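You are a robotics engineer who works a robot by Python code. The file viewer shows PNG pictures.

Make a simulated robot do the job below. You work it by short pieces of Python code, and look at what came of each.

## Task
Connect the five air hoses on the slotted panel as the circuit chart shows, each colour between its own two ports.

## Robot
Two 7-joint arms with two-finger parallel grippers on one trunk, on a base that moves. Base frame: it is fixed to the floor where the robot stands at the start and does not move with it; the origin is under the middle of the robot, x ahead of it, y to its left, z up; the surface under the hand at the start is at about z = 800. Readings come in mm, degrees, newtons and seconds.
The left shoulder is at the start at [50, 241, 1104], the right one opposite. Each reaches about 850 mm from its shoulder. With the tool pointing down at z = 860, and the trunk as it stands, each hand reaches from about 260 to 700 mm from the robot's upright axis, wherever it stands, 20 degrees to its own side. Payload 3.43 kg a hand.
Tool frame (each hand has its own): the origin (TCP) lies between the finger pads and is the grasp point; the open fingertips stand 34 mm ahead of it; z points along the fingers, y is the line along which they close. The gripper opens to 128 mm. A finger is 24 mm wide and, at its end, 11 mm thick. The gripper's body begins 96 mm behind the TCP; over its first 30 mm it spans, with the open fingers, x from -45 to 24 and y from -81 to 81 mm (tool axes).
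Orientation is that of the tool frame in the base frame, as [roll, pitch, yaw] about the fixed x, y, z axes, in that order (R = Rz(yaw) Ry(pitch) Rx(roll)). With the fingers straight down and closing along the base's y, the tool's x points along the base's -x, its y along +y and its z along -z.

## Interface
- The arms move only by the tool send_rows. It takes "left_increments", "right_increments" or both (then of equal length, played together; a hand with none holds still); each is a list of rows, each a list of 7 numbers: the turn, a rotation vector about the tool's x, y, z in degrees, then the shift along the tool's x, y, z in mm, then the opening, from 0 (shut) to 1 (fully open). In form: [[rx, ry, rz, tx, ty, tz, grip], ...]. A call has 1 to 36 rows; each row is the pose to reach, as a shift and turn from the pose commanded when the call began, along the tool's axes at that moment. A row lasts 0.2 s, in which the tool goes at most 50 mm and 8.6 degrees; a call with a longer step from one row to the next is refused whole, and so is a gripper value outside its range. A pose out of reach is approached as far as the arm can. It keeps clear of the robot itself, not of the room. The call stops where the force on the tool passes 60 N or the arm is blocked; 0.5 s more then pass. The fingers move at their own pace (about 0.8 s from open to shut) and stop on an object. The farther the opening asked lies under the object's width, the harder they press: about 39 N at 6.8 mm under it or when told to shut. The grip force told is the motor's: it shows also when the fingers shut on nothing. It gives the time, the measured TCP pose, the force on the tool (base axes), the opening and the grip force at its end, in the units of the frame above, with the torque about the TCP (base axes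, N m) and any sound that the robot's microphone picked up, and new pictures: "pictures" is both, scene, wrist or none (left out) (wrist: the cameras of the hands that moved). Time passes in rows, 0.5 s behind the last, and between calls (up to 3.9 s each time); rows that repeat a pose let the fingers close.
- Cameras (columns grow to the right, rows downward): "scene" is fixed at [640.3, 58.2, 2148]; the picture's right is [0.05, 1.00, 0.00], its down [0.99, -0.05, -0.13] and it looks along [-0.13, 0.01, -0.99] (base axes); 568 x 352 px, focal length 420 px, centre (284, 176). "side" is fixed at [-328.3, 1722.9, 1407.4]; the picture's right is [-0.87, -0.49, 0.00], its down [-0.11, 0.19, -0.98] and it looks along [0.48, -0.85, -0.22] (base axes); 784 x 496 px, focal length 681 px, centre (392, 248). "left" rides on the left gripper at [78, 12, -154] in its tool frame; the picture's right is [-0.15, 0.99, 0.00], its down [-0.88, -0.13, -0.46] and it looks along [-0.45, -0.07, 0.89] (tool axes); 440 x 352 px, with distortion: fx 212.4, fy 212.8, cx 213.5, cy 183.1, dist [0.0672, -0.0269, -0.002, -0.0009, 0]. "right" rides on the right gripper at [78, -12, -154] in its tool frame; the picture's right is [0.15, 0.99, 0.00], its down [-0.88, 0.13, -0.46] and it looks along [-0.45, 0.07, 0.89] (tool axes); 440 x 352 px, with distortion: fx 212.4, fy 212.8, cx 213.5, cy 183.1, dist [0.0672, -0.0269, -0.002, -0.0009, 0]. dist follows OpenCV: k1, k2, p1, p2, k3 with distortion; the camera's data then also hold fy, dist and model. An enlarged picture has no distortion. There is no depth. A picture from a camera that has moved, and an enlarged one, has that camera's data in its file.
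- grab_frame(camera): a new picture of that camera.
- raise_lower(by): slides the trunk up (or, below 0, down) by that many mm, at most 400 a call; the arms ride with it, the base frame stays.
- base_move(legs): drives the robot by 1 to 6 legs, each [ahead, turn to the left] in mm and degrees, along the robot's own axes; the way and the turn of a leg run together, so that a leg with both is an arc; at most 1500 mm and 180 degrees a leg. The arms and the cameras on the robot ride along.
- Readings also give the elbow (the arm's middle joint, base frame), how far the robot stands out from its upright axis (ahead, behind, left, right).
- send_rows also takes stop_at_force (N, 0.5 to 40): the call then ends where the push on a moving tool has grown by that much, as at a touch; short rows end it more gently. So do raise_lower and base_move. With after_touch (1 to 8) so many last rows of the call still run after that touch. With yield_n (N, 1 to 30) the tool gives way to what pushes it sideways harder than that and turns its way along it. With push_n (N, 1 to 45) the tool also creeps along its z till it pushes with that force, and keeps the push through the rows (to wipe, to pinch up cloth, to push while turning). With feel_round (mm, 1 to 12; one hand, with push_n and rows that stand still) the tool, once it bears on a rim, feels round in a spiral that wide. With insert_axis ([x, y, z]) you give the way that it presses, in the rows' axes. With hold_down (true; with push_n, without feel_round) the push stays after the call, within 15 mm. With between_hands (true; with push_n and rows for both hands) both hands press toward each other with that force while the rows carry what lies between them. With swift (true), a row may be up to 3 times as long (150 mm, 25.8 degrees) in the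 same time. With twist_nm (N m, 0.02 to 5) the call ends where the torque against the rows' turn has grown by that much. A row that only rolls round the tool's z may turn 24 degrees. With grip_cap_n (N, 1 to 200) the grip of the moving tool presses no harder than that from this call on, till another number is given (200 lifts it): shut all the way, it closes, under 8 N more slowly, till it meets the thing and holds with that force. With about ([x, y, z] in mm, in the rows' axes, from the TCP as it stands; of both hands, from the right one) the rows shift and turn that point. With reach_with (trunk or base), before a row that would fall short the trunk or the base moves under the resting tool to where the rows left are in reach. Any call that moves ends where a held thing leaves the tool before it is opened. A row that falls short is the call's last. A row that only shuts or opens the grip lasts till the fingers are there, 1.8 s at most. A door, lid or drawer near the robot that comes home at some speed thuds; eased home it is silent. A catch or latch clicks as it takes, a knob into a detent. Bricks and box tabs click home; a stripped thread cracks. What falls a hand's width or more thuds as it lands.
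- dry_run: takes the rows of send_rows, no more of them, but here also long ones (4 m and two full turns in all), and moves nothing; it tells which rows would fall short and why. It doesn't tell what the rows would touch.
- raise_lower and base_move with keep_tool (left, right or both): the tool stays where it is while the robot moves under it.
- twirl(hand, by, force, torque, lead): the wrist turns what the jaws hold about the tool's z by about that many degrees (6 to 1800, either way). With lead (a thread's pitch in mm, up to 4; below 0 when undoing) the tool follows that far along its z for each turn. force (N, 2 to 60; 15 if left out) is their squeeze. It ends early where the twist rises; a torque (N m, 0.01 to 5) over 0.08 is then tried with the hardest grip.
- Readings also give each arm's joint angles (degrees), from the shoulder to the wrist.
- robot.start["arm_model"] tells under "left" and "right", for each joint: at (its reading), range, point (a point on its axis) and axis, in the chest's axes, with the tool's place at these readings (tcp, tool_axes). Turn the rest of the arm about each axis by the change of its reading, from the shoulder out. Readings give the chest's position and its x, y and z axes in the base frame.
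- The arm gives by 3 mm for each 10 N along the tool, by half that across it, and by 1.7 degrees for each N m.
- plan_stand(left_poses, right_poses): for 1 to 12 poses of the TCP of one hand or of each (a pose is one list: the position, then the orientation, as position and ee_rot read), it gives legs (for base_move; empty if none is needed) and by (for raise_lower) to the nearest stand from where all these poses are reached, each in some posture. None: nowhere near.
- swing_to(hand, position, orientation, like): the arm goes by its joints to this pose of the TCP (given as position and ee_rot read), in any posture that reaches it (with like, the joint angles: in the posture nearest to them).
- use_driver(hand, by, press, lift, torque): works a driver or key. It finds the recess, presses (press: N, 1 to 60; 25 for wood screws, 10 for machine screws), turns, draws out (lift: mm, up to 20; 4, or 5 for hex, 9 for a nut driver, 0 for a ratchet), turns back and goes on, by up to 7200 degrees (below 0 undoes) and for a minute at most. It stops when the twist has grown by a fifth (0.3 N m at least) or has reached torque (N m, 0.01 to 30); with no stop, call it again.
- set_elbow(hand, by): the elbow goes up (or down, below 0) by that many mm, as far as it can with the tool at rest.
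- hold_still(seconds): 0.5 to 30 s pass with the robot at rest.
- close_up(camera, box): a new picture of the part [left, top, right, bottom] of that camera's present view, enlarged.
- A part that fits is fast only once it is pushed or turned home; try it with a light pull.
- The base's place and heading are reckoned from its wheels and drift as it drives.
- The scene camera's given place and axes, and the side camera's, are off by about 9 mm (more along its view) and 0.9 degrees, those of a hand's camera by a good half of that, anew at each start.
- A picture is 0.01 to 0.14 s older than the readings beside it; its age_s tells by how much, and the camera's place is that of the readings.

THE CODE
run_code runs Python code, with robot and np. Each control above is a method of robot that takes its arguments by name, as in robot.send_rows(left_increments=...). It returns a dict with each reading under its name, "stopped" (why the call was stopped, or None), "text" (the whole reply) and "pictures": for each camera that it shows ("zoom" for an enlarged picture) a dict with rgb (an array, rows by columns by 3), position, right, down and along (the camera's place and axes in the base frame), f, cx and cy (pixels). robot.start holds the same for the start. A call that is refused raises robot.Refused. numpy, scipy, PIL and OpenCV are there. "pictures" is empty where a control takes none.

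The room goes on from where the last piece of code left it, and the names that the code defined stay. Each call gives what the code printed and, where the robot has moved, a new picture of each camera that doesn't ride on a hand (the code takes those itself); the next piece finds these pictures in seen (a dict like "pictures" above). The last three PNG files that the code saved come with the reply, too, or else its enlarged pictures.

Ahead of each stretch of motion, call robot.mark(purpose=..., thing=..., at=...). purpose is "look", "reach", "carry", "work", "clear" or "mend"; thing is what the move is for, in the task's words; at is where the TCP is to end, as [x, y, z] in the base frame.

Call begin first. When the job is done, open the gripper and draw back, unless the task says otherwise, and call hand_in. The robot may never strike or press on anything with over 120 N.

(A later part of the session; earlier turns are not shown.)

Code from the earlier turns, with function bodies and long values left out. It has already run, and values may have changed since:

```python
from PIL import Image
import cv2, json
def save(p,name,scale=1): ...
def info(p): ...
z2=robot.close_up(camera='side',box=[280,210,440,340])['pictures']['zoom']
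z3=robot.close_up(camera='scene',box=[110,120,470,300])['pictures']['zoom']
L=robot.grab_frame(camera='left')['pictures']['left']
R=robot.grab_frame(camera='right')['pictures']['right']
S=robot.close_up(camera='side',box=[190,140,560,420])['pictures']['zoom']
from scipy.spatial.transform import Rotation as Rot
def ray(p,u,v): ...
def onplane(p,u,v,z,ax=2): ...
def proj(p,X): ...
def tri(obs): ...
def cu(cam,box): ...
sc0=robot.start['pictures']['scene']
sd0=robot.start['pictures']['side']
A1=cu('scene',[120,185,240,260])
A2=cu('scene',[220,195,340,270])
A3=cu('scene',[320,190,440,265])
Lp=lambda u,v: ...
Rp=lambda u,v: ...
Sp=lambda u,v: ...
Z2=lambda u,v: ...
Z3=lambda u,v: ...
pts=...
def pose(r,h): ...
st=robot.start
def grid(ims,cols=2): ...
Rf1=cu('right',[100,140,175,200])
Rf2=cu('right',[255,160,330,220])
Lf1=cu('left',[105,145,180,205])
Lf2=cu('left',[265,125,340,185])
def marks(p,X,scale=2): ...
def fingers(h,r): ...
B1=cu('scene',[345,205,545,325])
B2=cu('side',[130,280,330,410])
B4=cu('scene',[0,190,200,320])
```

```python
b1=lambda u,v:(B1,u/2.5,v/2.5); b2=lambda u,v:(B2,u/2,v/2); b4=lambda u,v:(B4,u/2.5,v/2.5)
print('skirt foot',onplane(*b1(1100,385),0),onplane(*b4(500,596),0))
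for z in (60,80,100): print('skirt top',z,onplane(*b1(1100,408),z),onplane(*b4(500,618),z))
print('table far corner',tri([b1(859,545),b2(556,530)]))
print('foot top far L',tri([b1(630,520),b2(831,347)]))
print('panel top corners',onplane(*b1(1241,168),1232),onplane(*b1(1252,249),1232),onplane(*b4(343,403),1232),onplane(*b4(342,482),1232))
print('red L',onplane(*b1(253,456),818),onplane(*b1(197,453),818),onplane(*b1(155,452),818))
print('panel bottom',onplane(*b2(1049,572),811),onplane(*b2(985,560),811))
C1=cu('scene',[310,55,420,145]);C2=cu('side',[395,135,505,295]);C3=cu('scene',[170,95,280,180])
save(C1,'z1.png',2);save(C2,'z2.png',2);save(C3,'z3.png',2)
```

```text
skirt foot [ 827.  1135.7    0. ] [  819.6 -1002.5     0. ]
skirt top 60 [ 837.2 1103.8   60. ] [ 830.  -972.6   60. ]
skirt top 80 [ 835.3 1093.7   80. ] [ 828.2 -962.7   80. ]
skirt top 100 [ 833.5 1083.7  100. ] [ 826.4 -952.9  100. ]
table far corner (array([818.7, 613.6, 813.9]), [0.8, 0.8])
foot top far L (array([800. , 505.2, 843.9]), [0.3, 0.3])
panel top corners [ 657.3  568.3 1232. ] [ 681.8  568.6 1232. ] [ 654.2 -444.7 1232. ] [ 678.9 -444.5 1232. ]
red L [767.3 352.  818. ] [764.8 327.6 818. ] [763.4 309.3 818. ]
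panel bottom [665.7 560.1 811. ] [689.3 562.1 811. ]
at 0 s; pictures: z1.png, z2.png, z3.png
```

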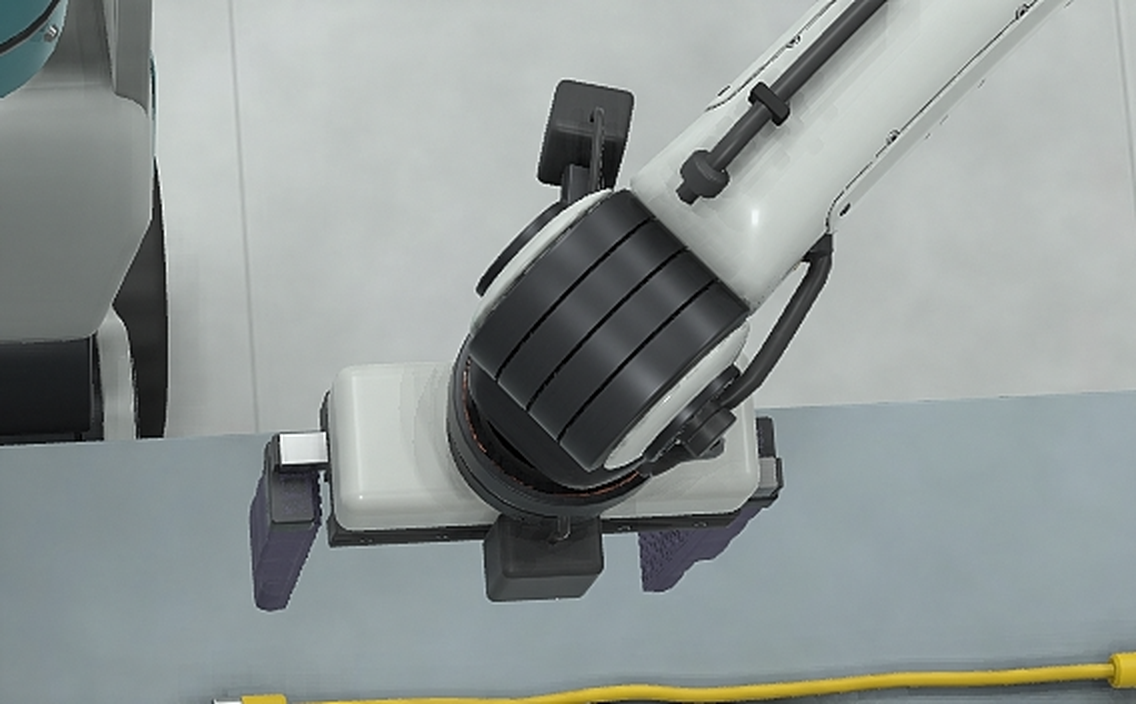

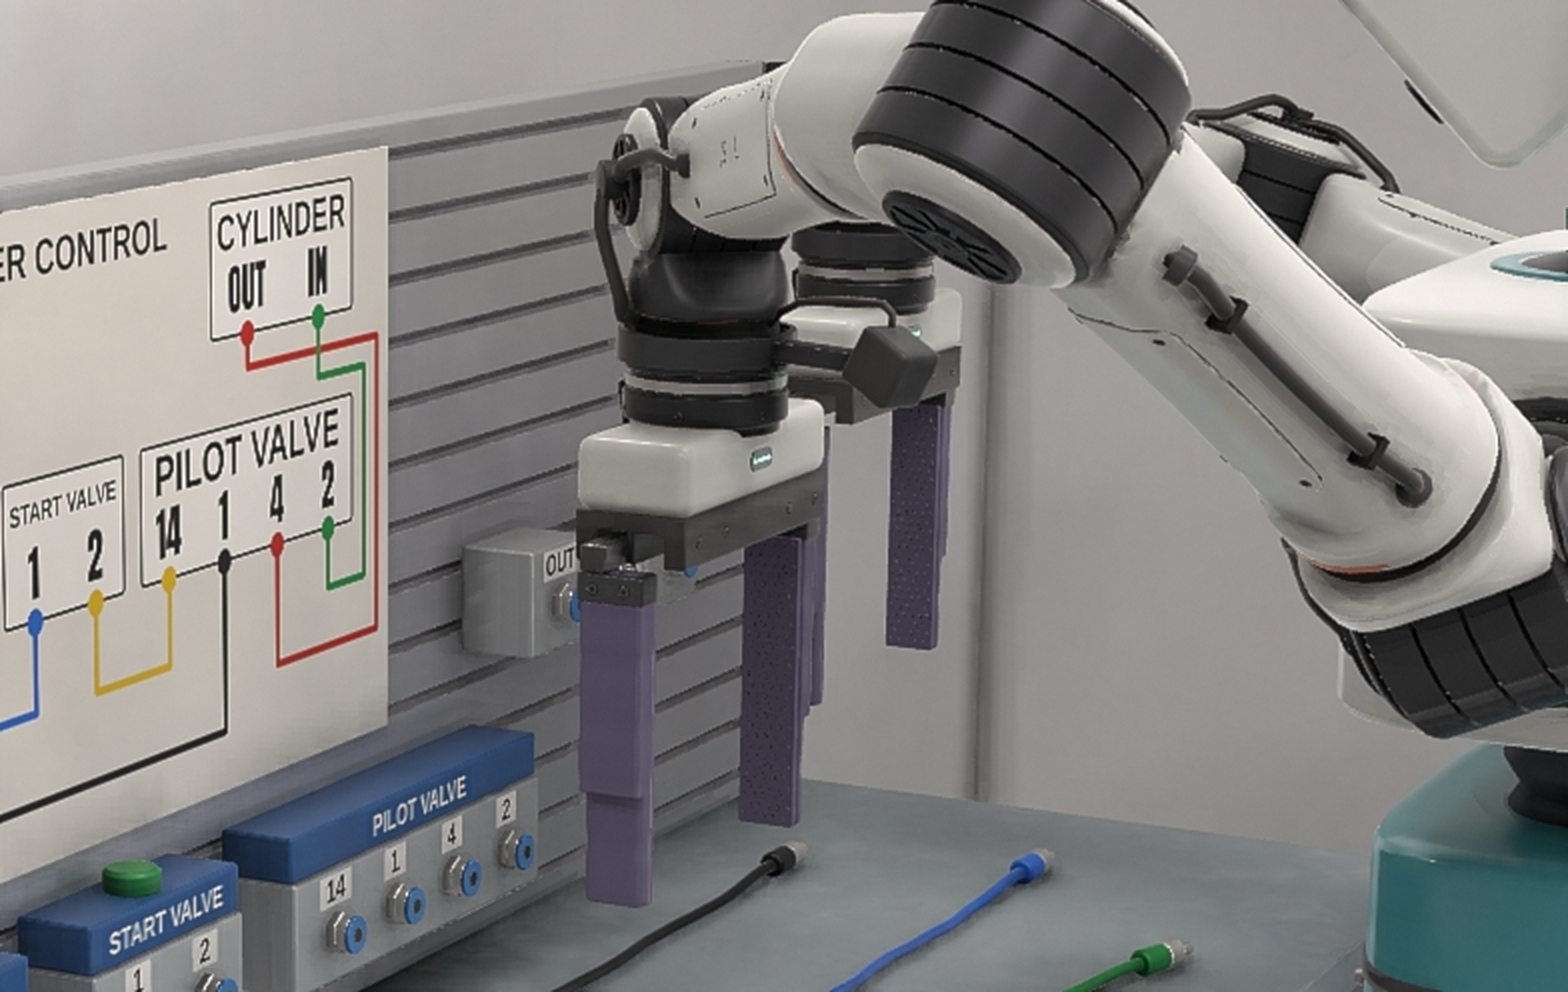

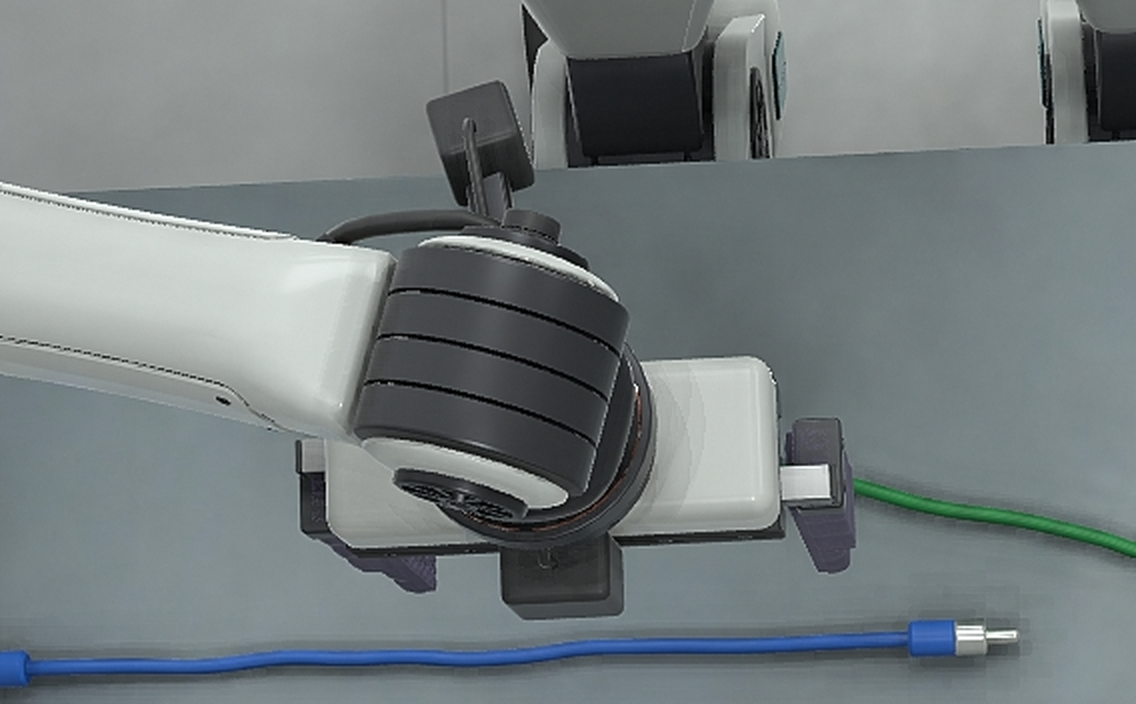

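```python
SZ={'scene':(568,352),'side':(784,496),'left':(440,352),'right':(440,352)}
def zoom_uv(cam,u,v,z=6):
    W,H=SZ[cam];w,h=W/z,H/z
    l=min(max(u-w/2,0),W-w);t=min(max(v-h/2,0),H-h)
    return cu(cam,[l,t,l+w,t+h])
def crop(p,u,v,half,out=360):
    s=out/(2*half)
    M=np.array([[s,0,-(u-half)*s+0.5*s-0.5],[0,s,-(v-half)*s+0.5*s-0.5]])
    im=cv2.warpAffine(np.asarray(p['rgb']).astype(np.uint8),M,(out,out),flags=cv2.INTER_CUBIC)
    q=dict(p);q['rgb']=im;q['f']=p['f']*s;q['cx']=(p['cx']-(u-half))*s;q['cy']=(p['cy']-(v-half))*s
    if 'fy' in q:q['fy']=p['fy']*s
    return q
base_pic={'scene':sc0,'side':sd0,'left':L,'right':R}
def tile(cam,X,halfmm=30,bp=None,out=360):
    bp=bp or base_pic[cam]
    u,v=proj(bp,X)[0]
    p=zoom_uv(cam,u,v)
    u,v=proj(p,X)[0]
    d=(np.asarray(X)-p['position'])@p['along']
    q=crop(p,u,v,halfmm*p['f']/d,out);q['cam']=cam
    return q
def sheet(tiles,names,fn,cols=4):
    ims=[]
    for t,n in zip(tiles,names):
        im=t['rgb'].copy();cv2.putText(im,n,(4,16),cv2.FONT_HERSHEY_SIMPLEX,0.55,(255,0,255),1);ims.append(im)
    Image.fromarray(grid(ims,cols)).save(fn)
P0={k:tri(o)[0] for k,o in pts.items()}
T={}
lst1=[(k,c) for k in('yelR','grnL','bluL') for c in('scene','side','left','right')]
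lst2=[('blkL',c) for c in('scene','side','left','right')]+[('yelL',c) for c in('scene','side','left')]+[('grnR','right'),('grnR','side')]+[('bluR',c) for c in('scene','side','right')]
for i,lst in enumerate([lst1,lst2]):
    for k,c in lst: T[k,c]=tile(c,P0[k],36)
    sheet([T[x] for x in lst],[str(x) for x in lst],f'z{i+1}.png')
```

```text
at 0 s; pictures: z1.png, z2.png
```

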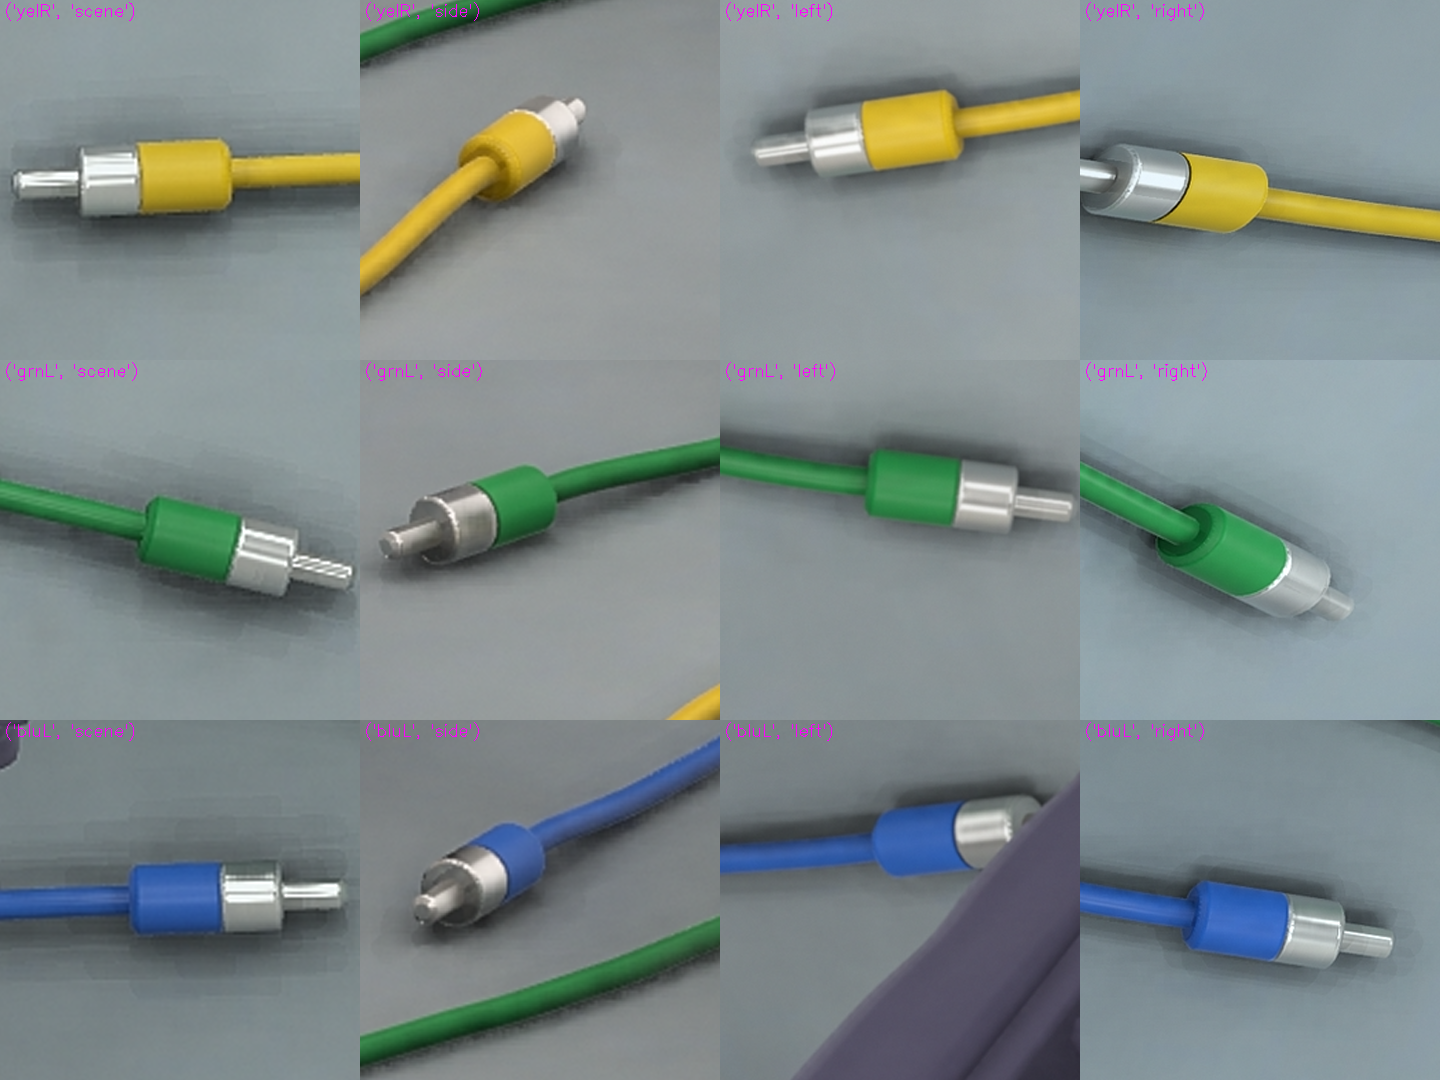

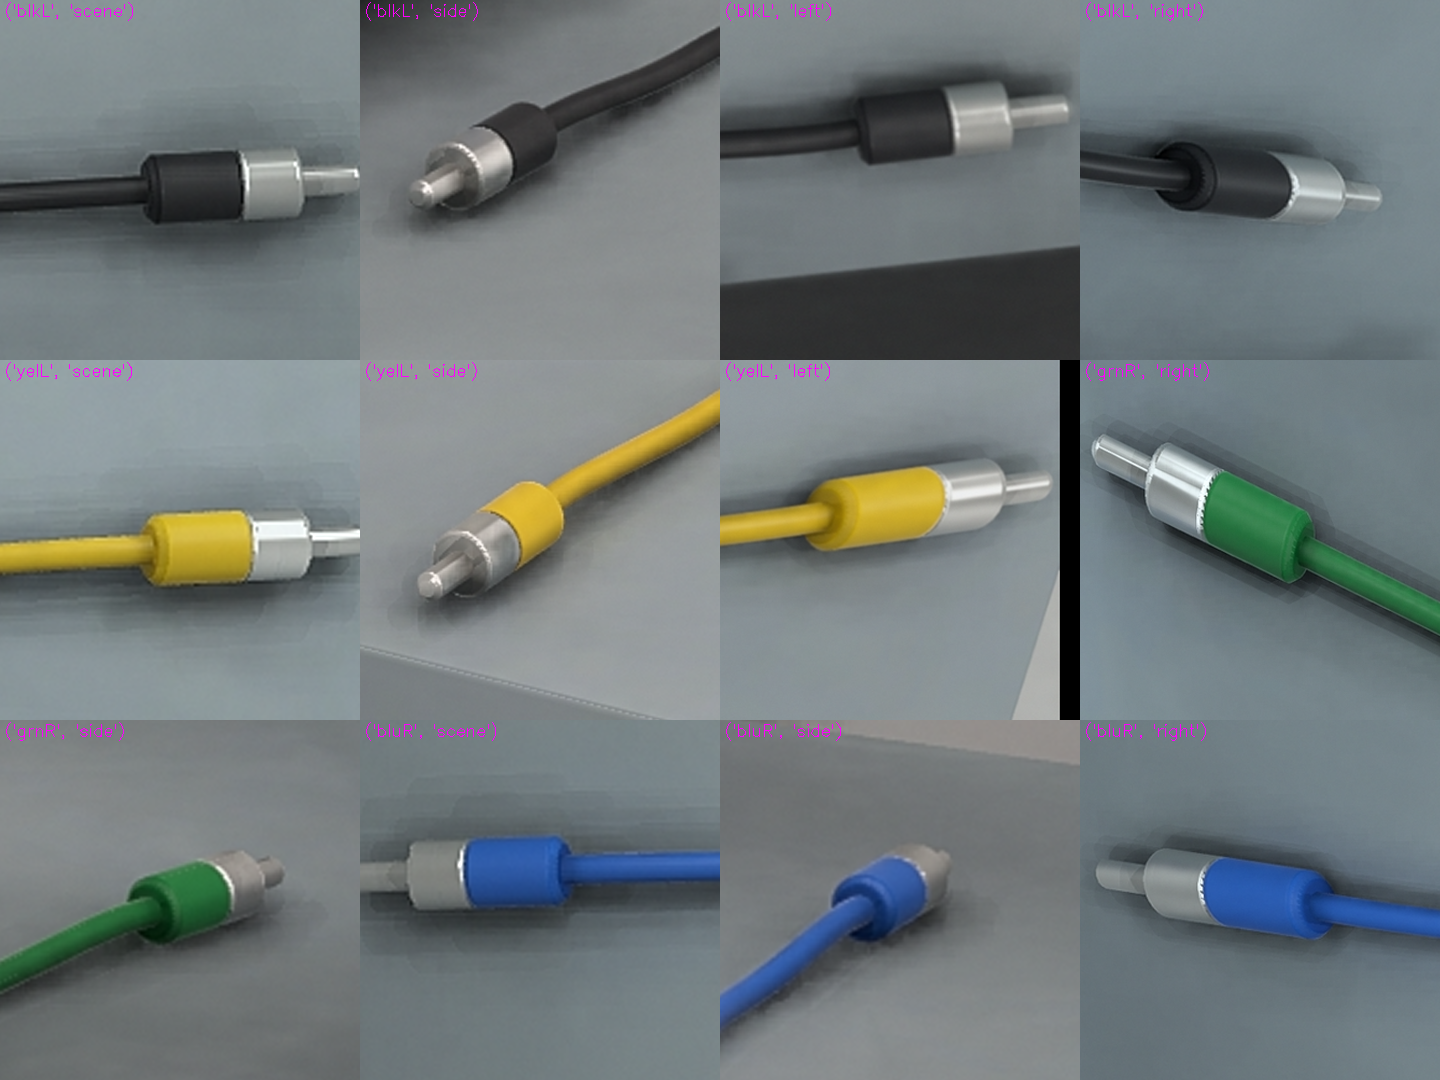

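```python
OBS=[]
def add(key,cam,U,V,sig=2.5,t=None):
    t=t or T[key,cam]; OBS.append((key,cam,t,U%360,V%360,sig))
for k,vals in dict(yelR=[(139,178),(533,139),(866,136),(1170,187)],grnL=[(235,551),(484,515),(958,494),(1261,569)],bluL=[(221,898),(491,871),(967,836),(1279,927)],blkL=[(241,186),(497,153),(949,120),(1270,185)]).items():
    for c,uv in zip(('scene','side','left','right'),vals): add(k,c,*uv)
for k,c,uv in [('yelL','scene',(247,547)),('yelL','side',(501,538)),('yelL','left',(921,501)),('grnR','right',(1213,505)),('grnR','side',(216,892)),('bluR','scene',(469,873)),('bluR','side',(900,885)),('bluR','right',(1217,890))]: add(k,c,*uv)
P0['OUT']=onplane(A1,932/2,338/2,1010);P0['IN']=onplane(A1,487/2,360/2,1010);print(P0['OUT'],P0['IN'])
lst1=[(k,c) for k in('P2','P4','P1','S1') for c in('scene','side','right')]
lst2=[(k,c) for k in('P14','S2','B','A','OUT','IN') for c in('scene','side')]
for i,lst in enumerate([lst1,lst2]):
    for k,c in lst: T[k,c]=tile(c,P0[k],30)
    sheet([T[x] for x in lst],[str(x) for x in lst],f'z{i+1}.png')
TCP0={'left':np.array([354.6,261.9,1000.4]),'right':np.array([432.8,-79.4,1000.7])}
lst3=[]
for h in('left','right'):
    for s in(1,-1):
        k=f'f{h}{s}';P0[k]=TCP0[h]+[0,s*68,-34]
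        for c in('scene','side'):
            T[k,c]=tile(c,P0[k],30);lst3.append((k,c))
for k,c in[('blkR','scene'),('blkR','side'),('blkR','right')]:T[k,c]=tile(c,P0[k],36);lst3.append((k,c))
sheet([T[x] for x in lst3],[str(x) for x in lst3],'z3.png')
```

```text
[ 604.8 -115.9 1010. ] [ 604.5 -243.6 1010. ]
at 0 s; pictures: z1.png, z2.png, z3.png
```

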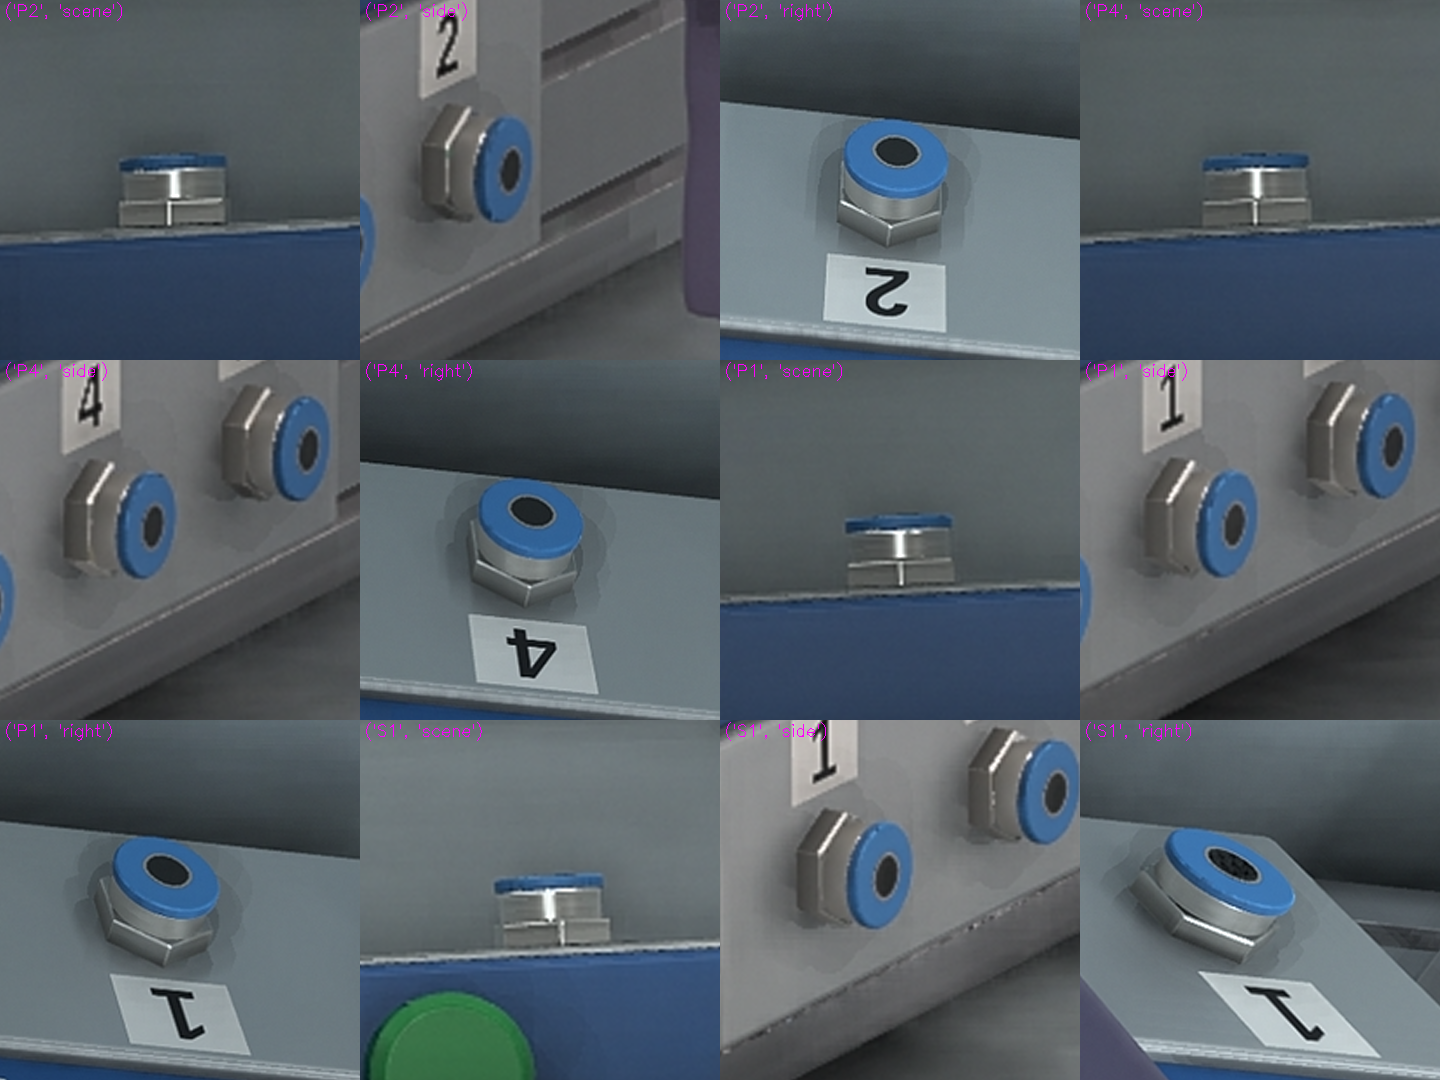

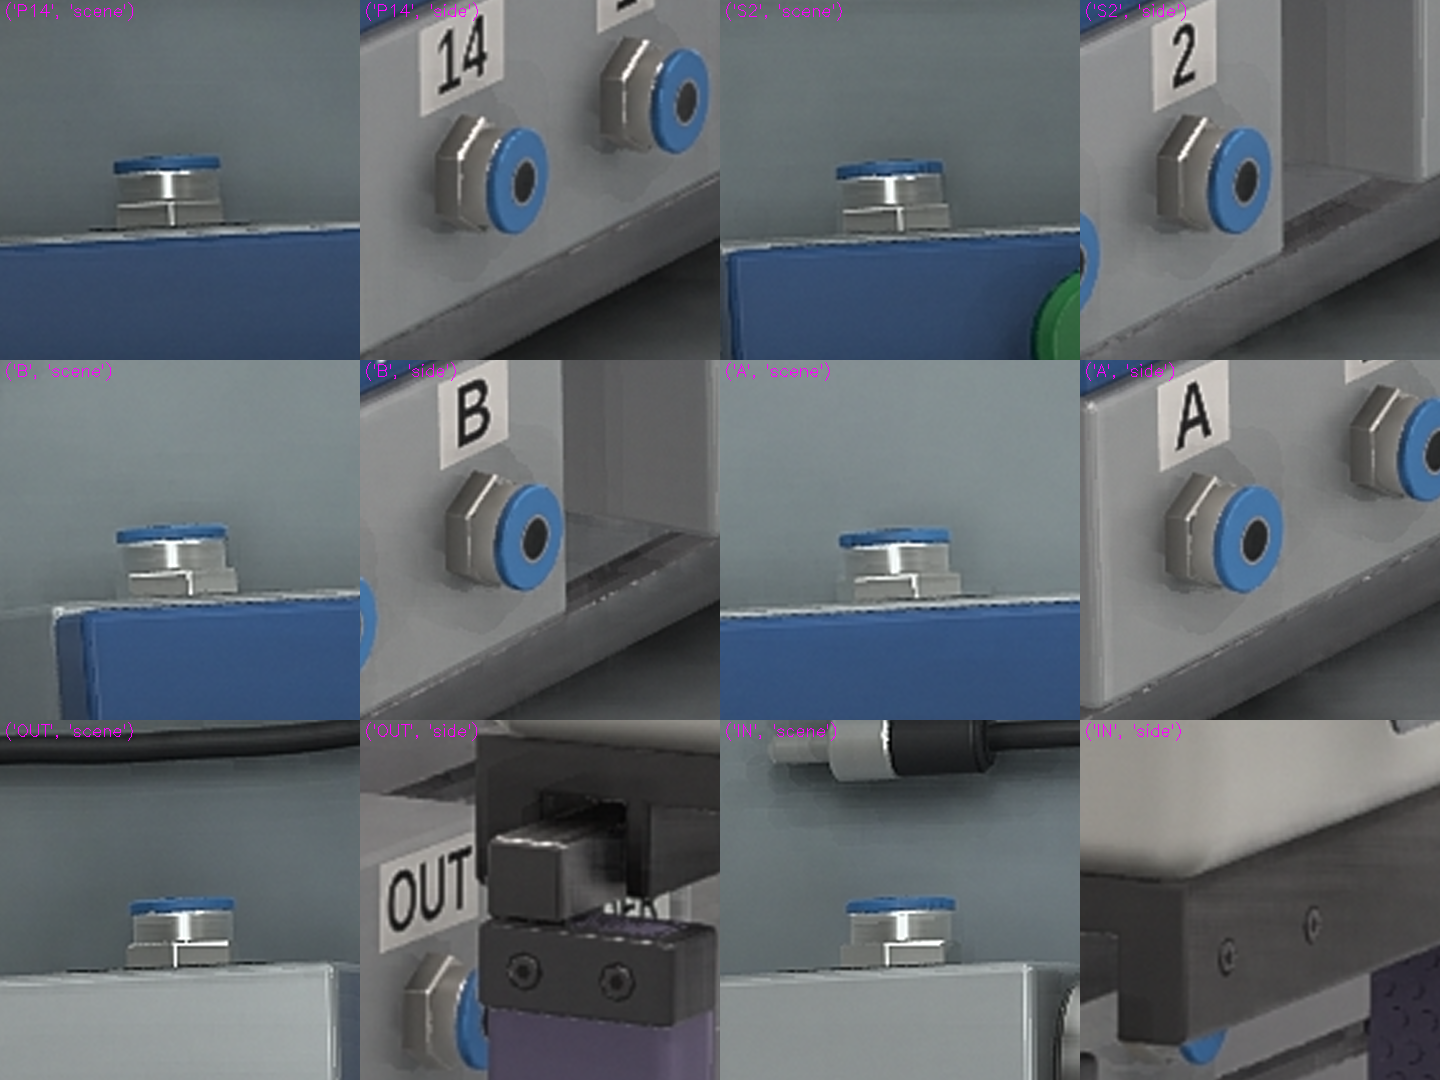

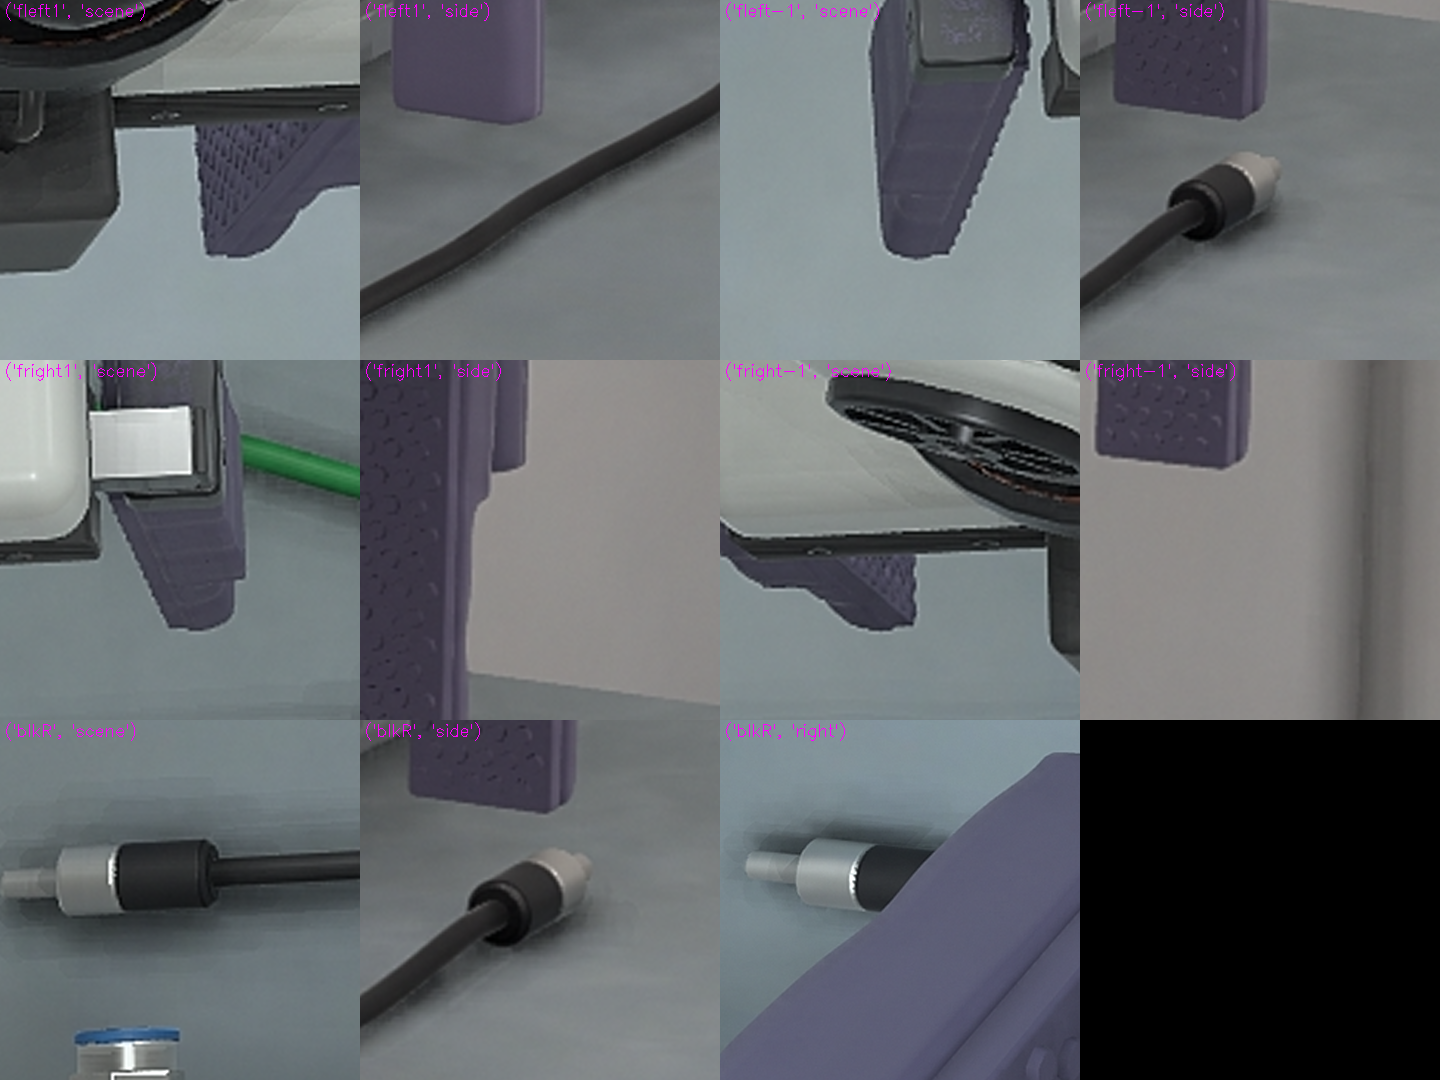

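```python
from scipy.optimize import least_squares
for k,c,uv in [('P2','scene',(172,156)),('P2','side',(510,170)),('P2','right',(897,152)),('P4','scene',(1256,155)),('P4','side',(153,526)),('P4','right',(532,511)),
 ('P1','scene',(899,516)),('P1','side',(1235,524)),('P1','right',(167,871)),('S1','scene',(548,875)),('S1','side',(886,875)),('S1','right',(1234,864)),
 ('P14','scene',(167,158)),('P14','side',(524,181)),('S2','scene',(889,161)),('S2','side',(1246,181)),('B','scene',(172,527)),('B','side',(535,538)),('A','scene',(894,530)),('A','side',(1254,539)),
 ('OUT','scene',(182,900)),('OUT','side',(491,1020)),('IN','scene',(901,899)),('IN','side',(1210,1012)),('blkR','scene',(121,877)),('blkR','side',(548,891)),('blkR','right',(859,876))]: add(k,c,*uv)
FO=[] # (hand,sx,sy,cam,pic,u,v,sig)
for h,p,sy,a,b in [('right',Rf1,-1,(520,205),(521,478)),('right',Rf2,1,(319,178),(244,424)),('left',Lf1,-1,(500,187),(576,442)),('left',Lf2,1,(264,192),(260,470))]:
    FO+= [(h,1,sy,h,p,a[0]/2,a[1]/2,2.5),(h,-1,sy,h,p,b[0]/2,b[1]/2,2.5)]
for h,sx,sy,c,uv in [('left',-1,1,'scene',(206,255)),('left',-1,-1,'scene',(950,253)),('right',-1,1,'scene',(168,628)),('right',-1,-1,'scene',(914,624)),
  ('left',-1,-1,'side',(1114,102)),('left',1,-1,'side',(1243,119)),('right',-1,-1,'side',(1095,452)),('right',1,-1,'side',(1226,469)),('left',1,1,'side',(542,119))]:
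    FO.append((h,sx,sy,c,T[f'f{h}{sy}',c],uv[0]%360,uv[1]%360,3.5))
CAMS=['scene','side','left','right']
def corr(p,c6):
    # c6: rotation (deg) and shift (mm) in the camera's own axes
    M=np.stack([p['right'],p['down'],p['along']],1).astype(float)
    U,_,Vt=np.linalg.svd(M);M=U@Vt
    M2=M@Rot.from_rotvec(np.radians(c6[:3])).as_matrix()
    q=dict(p);q['position']=np.asarray(p['position'])+M@c6[3:];q['right'],q['down'],q['along']=M2.T
    return q
def pj(p,X):
    X=np.asarray(X)-p['position'];z=X@p['along']
    return np.array([p['cx']+p['f']*(X@p['right'])/z,p['cy']+p['f']*(X@p['down'])/z])
keys=sorted({o[0] for o in OBS})
R0=np.diag([-1.,1,-1])
plugs=[k for k in keys if k[:3] in('yel','grn','blu','blk')];low=['A','B','S1','S2','P14','P1','P4','P2']
def unpack(x):
    C={c:x[6*i:6*i+6] for i,c in enumerate(CAMS)};w,zt=x[24:26];dT={'left':x[26:29],'right':x[29:32]}
    X={k:x[32+3*i:35+3*i] for i,k in enumerate(keys)};return C,w,zt,dT,X
def res(x,verbose=False):
    C,w,zt,dT,X=unpack(x);r=[]
    for k,c,t,u,v,s in OBS:
        e=(pj(corr(t,C[c]),X[k])-[u,v]);r+=list(e/s)
        if verbose and np.abs(e).max()>3:print(k,c,e)
    for h,sx,sy,c,t,u,v,s in FO:
        e=pj(corr(t,C[c]),TCP0[h]+dT[h]+R0@[sx*w,sy*64.1,zt])-[u,v];r+=list(e/s)
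        if verbose and np.abs(e).max()>3:print(h,sx,sy,c,e)
    for c in CAMS:
        sr,stt=(0.7,8) if c in('scene','side') else (0.6,5)
        r+=list(C[c][:3]/sr)+list(C[c][3:]/stt)
    r+=[(w-11.5)/1,(zt-34)/0.5]+list(dT['left']/0.6)+list(dT['right']/0.6)
    z=np.array([X[k][2] for k in plugs]);r+=list((z-z.mean())/0.3)
    z=np.array([X[k][2] for k in low]);r+=list((z-z.mean())/0.15)
    r+=[(X['OUT'][2]-X['IN'][2])/0.2]
    xy=np.array([X[k][:2] for k in low+['OUT','IN']]);pf=np.polyfit(xy[:8,1],xy[:8,0],1);r+=list((xy[:8,0]-np.polyval(pf,xy[:8,1]))/0.15)
    return np.array(r)
x0=np.concatenate([np.zeros(24),[11.5,34],np.zeros(6)]+[P0[k] for k in keys])
sol=least_squares(res,x0,loss='soft_l1')
res(sol.x,True);CAL,w_,zt_,dT_,PX=unpack(sol.x)
np.set_printoptions(precision=2,suppress=True)
print(sol.cost,CAL,w_,zt_,dT_)
cov=np.linalg.inv(sol.jac.T@sol.jac);sd=np.sqrt(np.diag(cov))
for i,k in enumerate(keys):print(k,PX[k],sd[32+3*i:35+3*i])
```

```text
grnL side [-7.2 -1.4]
bluL side [-6.7  1.6]
blkL scene [-1.2 -6. ]
blkL side [-7.   2.2]
yelL scene [-5.7 -0.5]
yelL side [-4.2 -0.1]
grnR side [-3.3 -1.7]
blkR scene [-3.1 -1.8]
blkR side [-6.5 -1.4]
left -1 -1 scene [3.4 1.9]
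right -1 1 scene [-3.7 -0.4]
right -1 -1 side [3.3 0. ]
right 1 -1 side [ 3. -2.]
left 1 1 side [ 4.6 -6. ]
35.815117557365895 {'scene': array([ 0.49, -0.67, -0.05, 11.82,  6.33, 25.36]), 'side': array([-0.29,  0.48, -0.13, -1.81,  4.18, 11.07]), 'left': array([-0.27, -0.58, -0.23, -2.74,  1.23,  0.01]), 'right': array([  0.38,   0.09,   0.52,   0.42, -10.27,  -1.5 ])} 11.644567570404515 33.94558065306068 {'left': array([ 0.  , -0.56, -0.01]), 'right': array([0.01, 0.63, 0.09])}
A [597.52 430.12 861.12] [1.05 1.27 1.  ]
B [597.5  376.56 861.11] [1.   1.16 1.  ]
IN [ 597.68 -247.91  974.98] [0.99 1.31 0.97]
OUT [ 597.78 -118.4   974.93] [0.89 1.09 0.97]
P1 [597.33  48.45 861.12] [0.86 0.89 1.  ]
P14 [597.38 104.32 861.13] [0.86 0.9  1.  ]
P2 [597.3  -62.98 861.12] [0.91 0.97 1.  ]
P4 [597.31  -7.16 861.11] [0.88 0.92 1.  ]
S1 [597.41 271.18 861.1 ] [0.92 0.99 1.  ]
S2 [597.41 217.54 861.12] [0.89 0.96 1.  ]
blkL [556.61 337.29 809.54] [1.17 1.1  1.01]
blkR [ 560.33 -295.19  809.43] [1.24 1.56 1.01]
bluL [445.26  25.72 809.56] [0.81 0.9  0.99]
bluR [ 439.49 -347.51  809.44] [1.06 1.65 1.  ]
grnL [456.37 236.9  809.4 ] [0.88 0.94 0.99]
grnR [ 322.2  -216.39  809.35] [1.02 1.27 1.  ]
yelL [371.48 565.2  809.46] [1.09 1.63 0.99]
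yelR [370.71 193.75 809.57] [0.76 0.87 0.98]
at 0 s; pictures: none, as the robot has not moved
```

```python
def corr(p,c6):
    M=np.stack([p['right'],p['down'],p['along']],1).astype(float)
    U,_,Vt=np.linalg.svd(M);M=U@Vt
    M2=M@Rot.from_rotvec(np.radians(c6[:3])).as_matrix()
    q=dict(p);q['position']=np.asarray(p['position'])+M@c6[3:6];q['right'],q['down'],q['along']=M2.T
    if len(c6)>6:
        q['f']=p['f']*(1+c6[6]/100)
        if 'fy' in p:q['fy']=p['fy']*(1+c6[6]/100)
    return q
def unpack(x):
    C={c:np.r_[x[6*i:6*i+6],x[-4+i]] for i,c in enumerate(CAMS)};w,zt=x[24:26];dT={'left':x[26:29],'right':x[29:32]}
    X={k:x[32+3*i:35+3*i] for i,k in enumerate(keys)};return C,w,zt,dT,X
def res(x,verbose=False):
    C,w,zt,dT,X=unpack(x);r=[]
    for k,c,t,u,v,s in OBS:
        e=(pj(corr(t,C[c]),X[k])-[u,v]);r+=list(e/s)
        if verbose and np.abs(e).max()>3:print(k,c,e)
    for h,sx,sy,c,t,u,v,s in FO:
        e=pj(corr(t,C[c]),TCP0[h]+dT[h]+R0@[sx*w,sy*64.1,zt])-[u,v];r+=list(e/s)
        if verbose and np.abs(e).max()>3:print(h,sx,sy,c,e)
    for c in CAMS:
        sr,stt=(0.7,np.array([8,8,16])) if c in('scene','side') else (0.6,5)
        r+=list(C[c][:3]/sr)+list(C[c][3:6]/stt)+[C[c][6]/1.0]
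    r+=[(w-11.5)/1,(zt-34)/0.5]+list(dT['left']/0.6)+list(dT['right']/0.6)
    z=np.array([X[k][2] for k in plugs]);r+=list((z-z.mean())/0.3)
    z=np.array([X[k][2] for k in low]);r+=list((z-z.mean())/0.15)
    r+=[(X['OUT'][2]-X['IN'][2])/0.2]
    xy=np.array([X[k][:2] for k in low+['OUT','IN']]);pf=np.polyfit(xy[:8,1],xy[:8,0],1);r+=list((xy[:8,0]-np.polyval(pf,xy[:8,1]))/0.15)
    return np.array(r)
sol2=least_squares(res,np.r_[sol.x,np.zeros(4)],loss='soft_l1')
res(sol2.x,True);CAL,w_,zt_,dT_,PX=unpack(sol2.x)
print(sol2.cost,CAL,w_,zt_,dT_)
cov=np.linalg.inv(sol2.jac.T@sol2.jac);sd=np.sqrt(np.diag(cov))
for i,k in enumerate(keys):print(k,PX[k],sd[32+3*i:35+3*i])
def circ(c,a,r,n=40):
    a=np.asarray(a,float);a/=np.linalg.norm(a);e1=np.cross(a,[0,0,1.] if abs(a[2])<.9 else [1.,0,0]);e1/=np.linalg.norm(e1);e2=np.cross(a,e1)
    t=np.linspace(0,2*np.pi,n);return c+r*(np.outer(np.cos(t),e1)+np.outer(np.sin(t),e2))
def draw(t,curves,col=(255,0,0),cal=True):
    q=corr(t,CAL[t['cam']]) if cal else t;im=t['rgb'].copy()
    for cv_ in curves:
        uv=proj(q,cv_)-0.5;cv2.polylines(im,[np.round(uv*8).astype(np.int32)],False,col,1,cv2.LINE_AA,3)
    o=dict(t);o['rgb']=im;return o
def plugcurves(J,a):
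    a=np.asarray(a,float);return [circ(J,a,7),circ(J+12*a,a,7),circ(J-18*a,a,7),circ(J+25*a,a,2.8)]
def dirv(deg):return np.array([np.cos(np.radians(deg)),np.sin(np.radians(deg)),0])
AX=dict(yelR=-90,grnL=76,bluL=88,blkL=90)
lst=[(k,c) for k in('grnL','bluL','blkL') for c in CAMS]
sheet([draw(T[k,c],plugcurves(PX[k],dirv(AX[k]))) for k,c in lst],[str(x) for x in lst],'z1.png')
```

```text
grnL side [-6.45 -1.45]
bluL side [-5.44  1.45]
blkL scene [-0.13 -6.06]
blkL side [-6.86  1.96]
yelL scene [-3.8  -0.52]
yelL side [-3.21 -0.39]
bluR side [ 3.45 -0.42]
blkR scene [-4.35 -1.82]
blkR side [-5.43 -1.61]
left -1 -1 scene [3.63 2.8 ]
right -1 -1 scene [3.11 2.31]
right -1 -1 side [3.6  0.39]
left 1 1 side [ 4.45 -5.67]
31.621487814431504 {'scene': array([ 0.61, -0.61, -0.05, 10.67,  8.67, 12.3 ,  1.05]), 'side': array([-0.3 ,  0.53, -0.15, -3.12,  3.76,  2.68,  0.59]), 'left': array([-0.22, -0.59, -0.24, -2.72,  1.41,  1.5 , -0.63]), 'right': array([  0.44,   0.11,   0.53,   0.28, -10.06,   0.08,  -0.51])} 11.586972503981238 33.9459797811214 {'left': array([-0.03, -0.57,  0.06]), 'right': array([0.02, 0.56, 0.01])}
A [597.23 430.03 861.29] [1.08 1.37 1.01]
B [597.19 376.44 861.29] [1.03 1.25 1.01]
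IN [ 597.63 -248.3   974.78] [1.04 1.4  0.99]
OUT [ 597.71 -118.75  974.73] [0.95 1.12 0.99]
P1 [596.99  48.36 861.29] [0.91 0.88 1.  ]
P14 [597.04 104.21 861.31] [0.91 0.9  1.01]
P2 [596.94 -63.02 861.3 ] [0.97 1.   1.  ]
P4 [596.95  -7.22 861.28] [0.94 0.92 1.  ]
S1 [597.09 271.11 861.29] [0.95 1.04 1.01]
S2 [597.08 217.42 861.3 ] [0.93 0.98 1.01]
blkL [556.2  337.31 809.9 ] [1.19 1.21 1.02]
blkR [ 559.83 -295.03  809.76] [1.29 1.9  1.02]
bluL [444.87  25.63 809.91] [0.83 0.9  1.01]
bluR [ 439.17 -347.19  809.78] [1.09 1.93 1.01]
grnL [455.99 236.86 809.72] [0.89 0.99 1.  ]
grnR [ 322.16 -216.29  809.69] [0.99 1.33 1.01]
yelL [371.12 565.42 809.76] [1.13 1.83 1.  ]
yelR [370.42 193.71 809.88] [0.77 0.89 0.99]
at 0 s; pictures: z1.png
```

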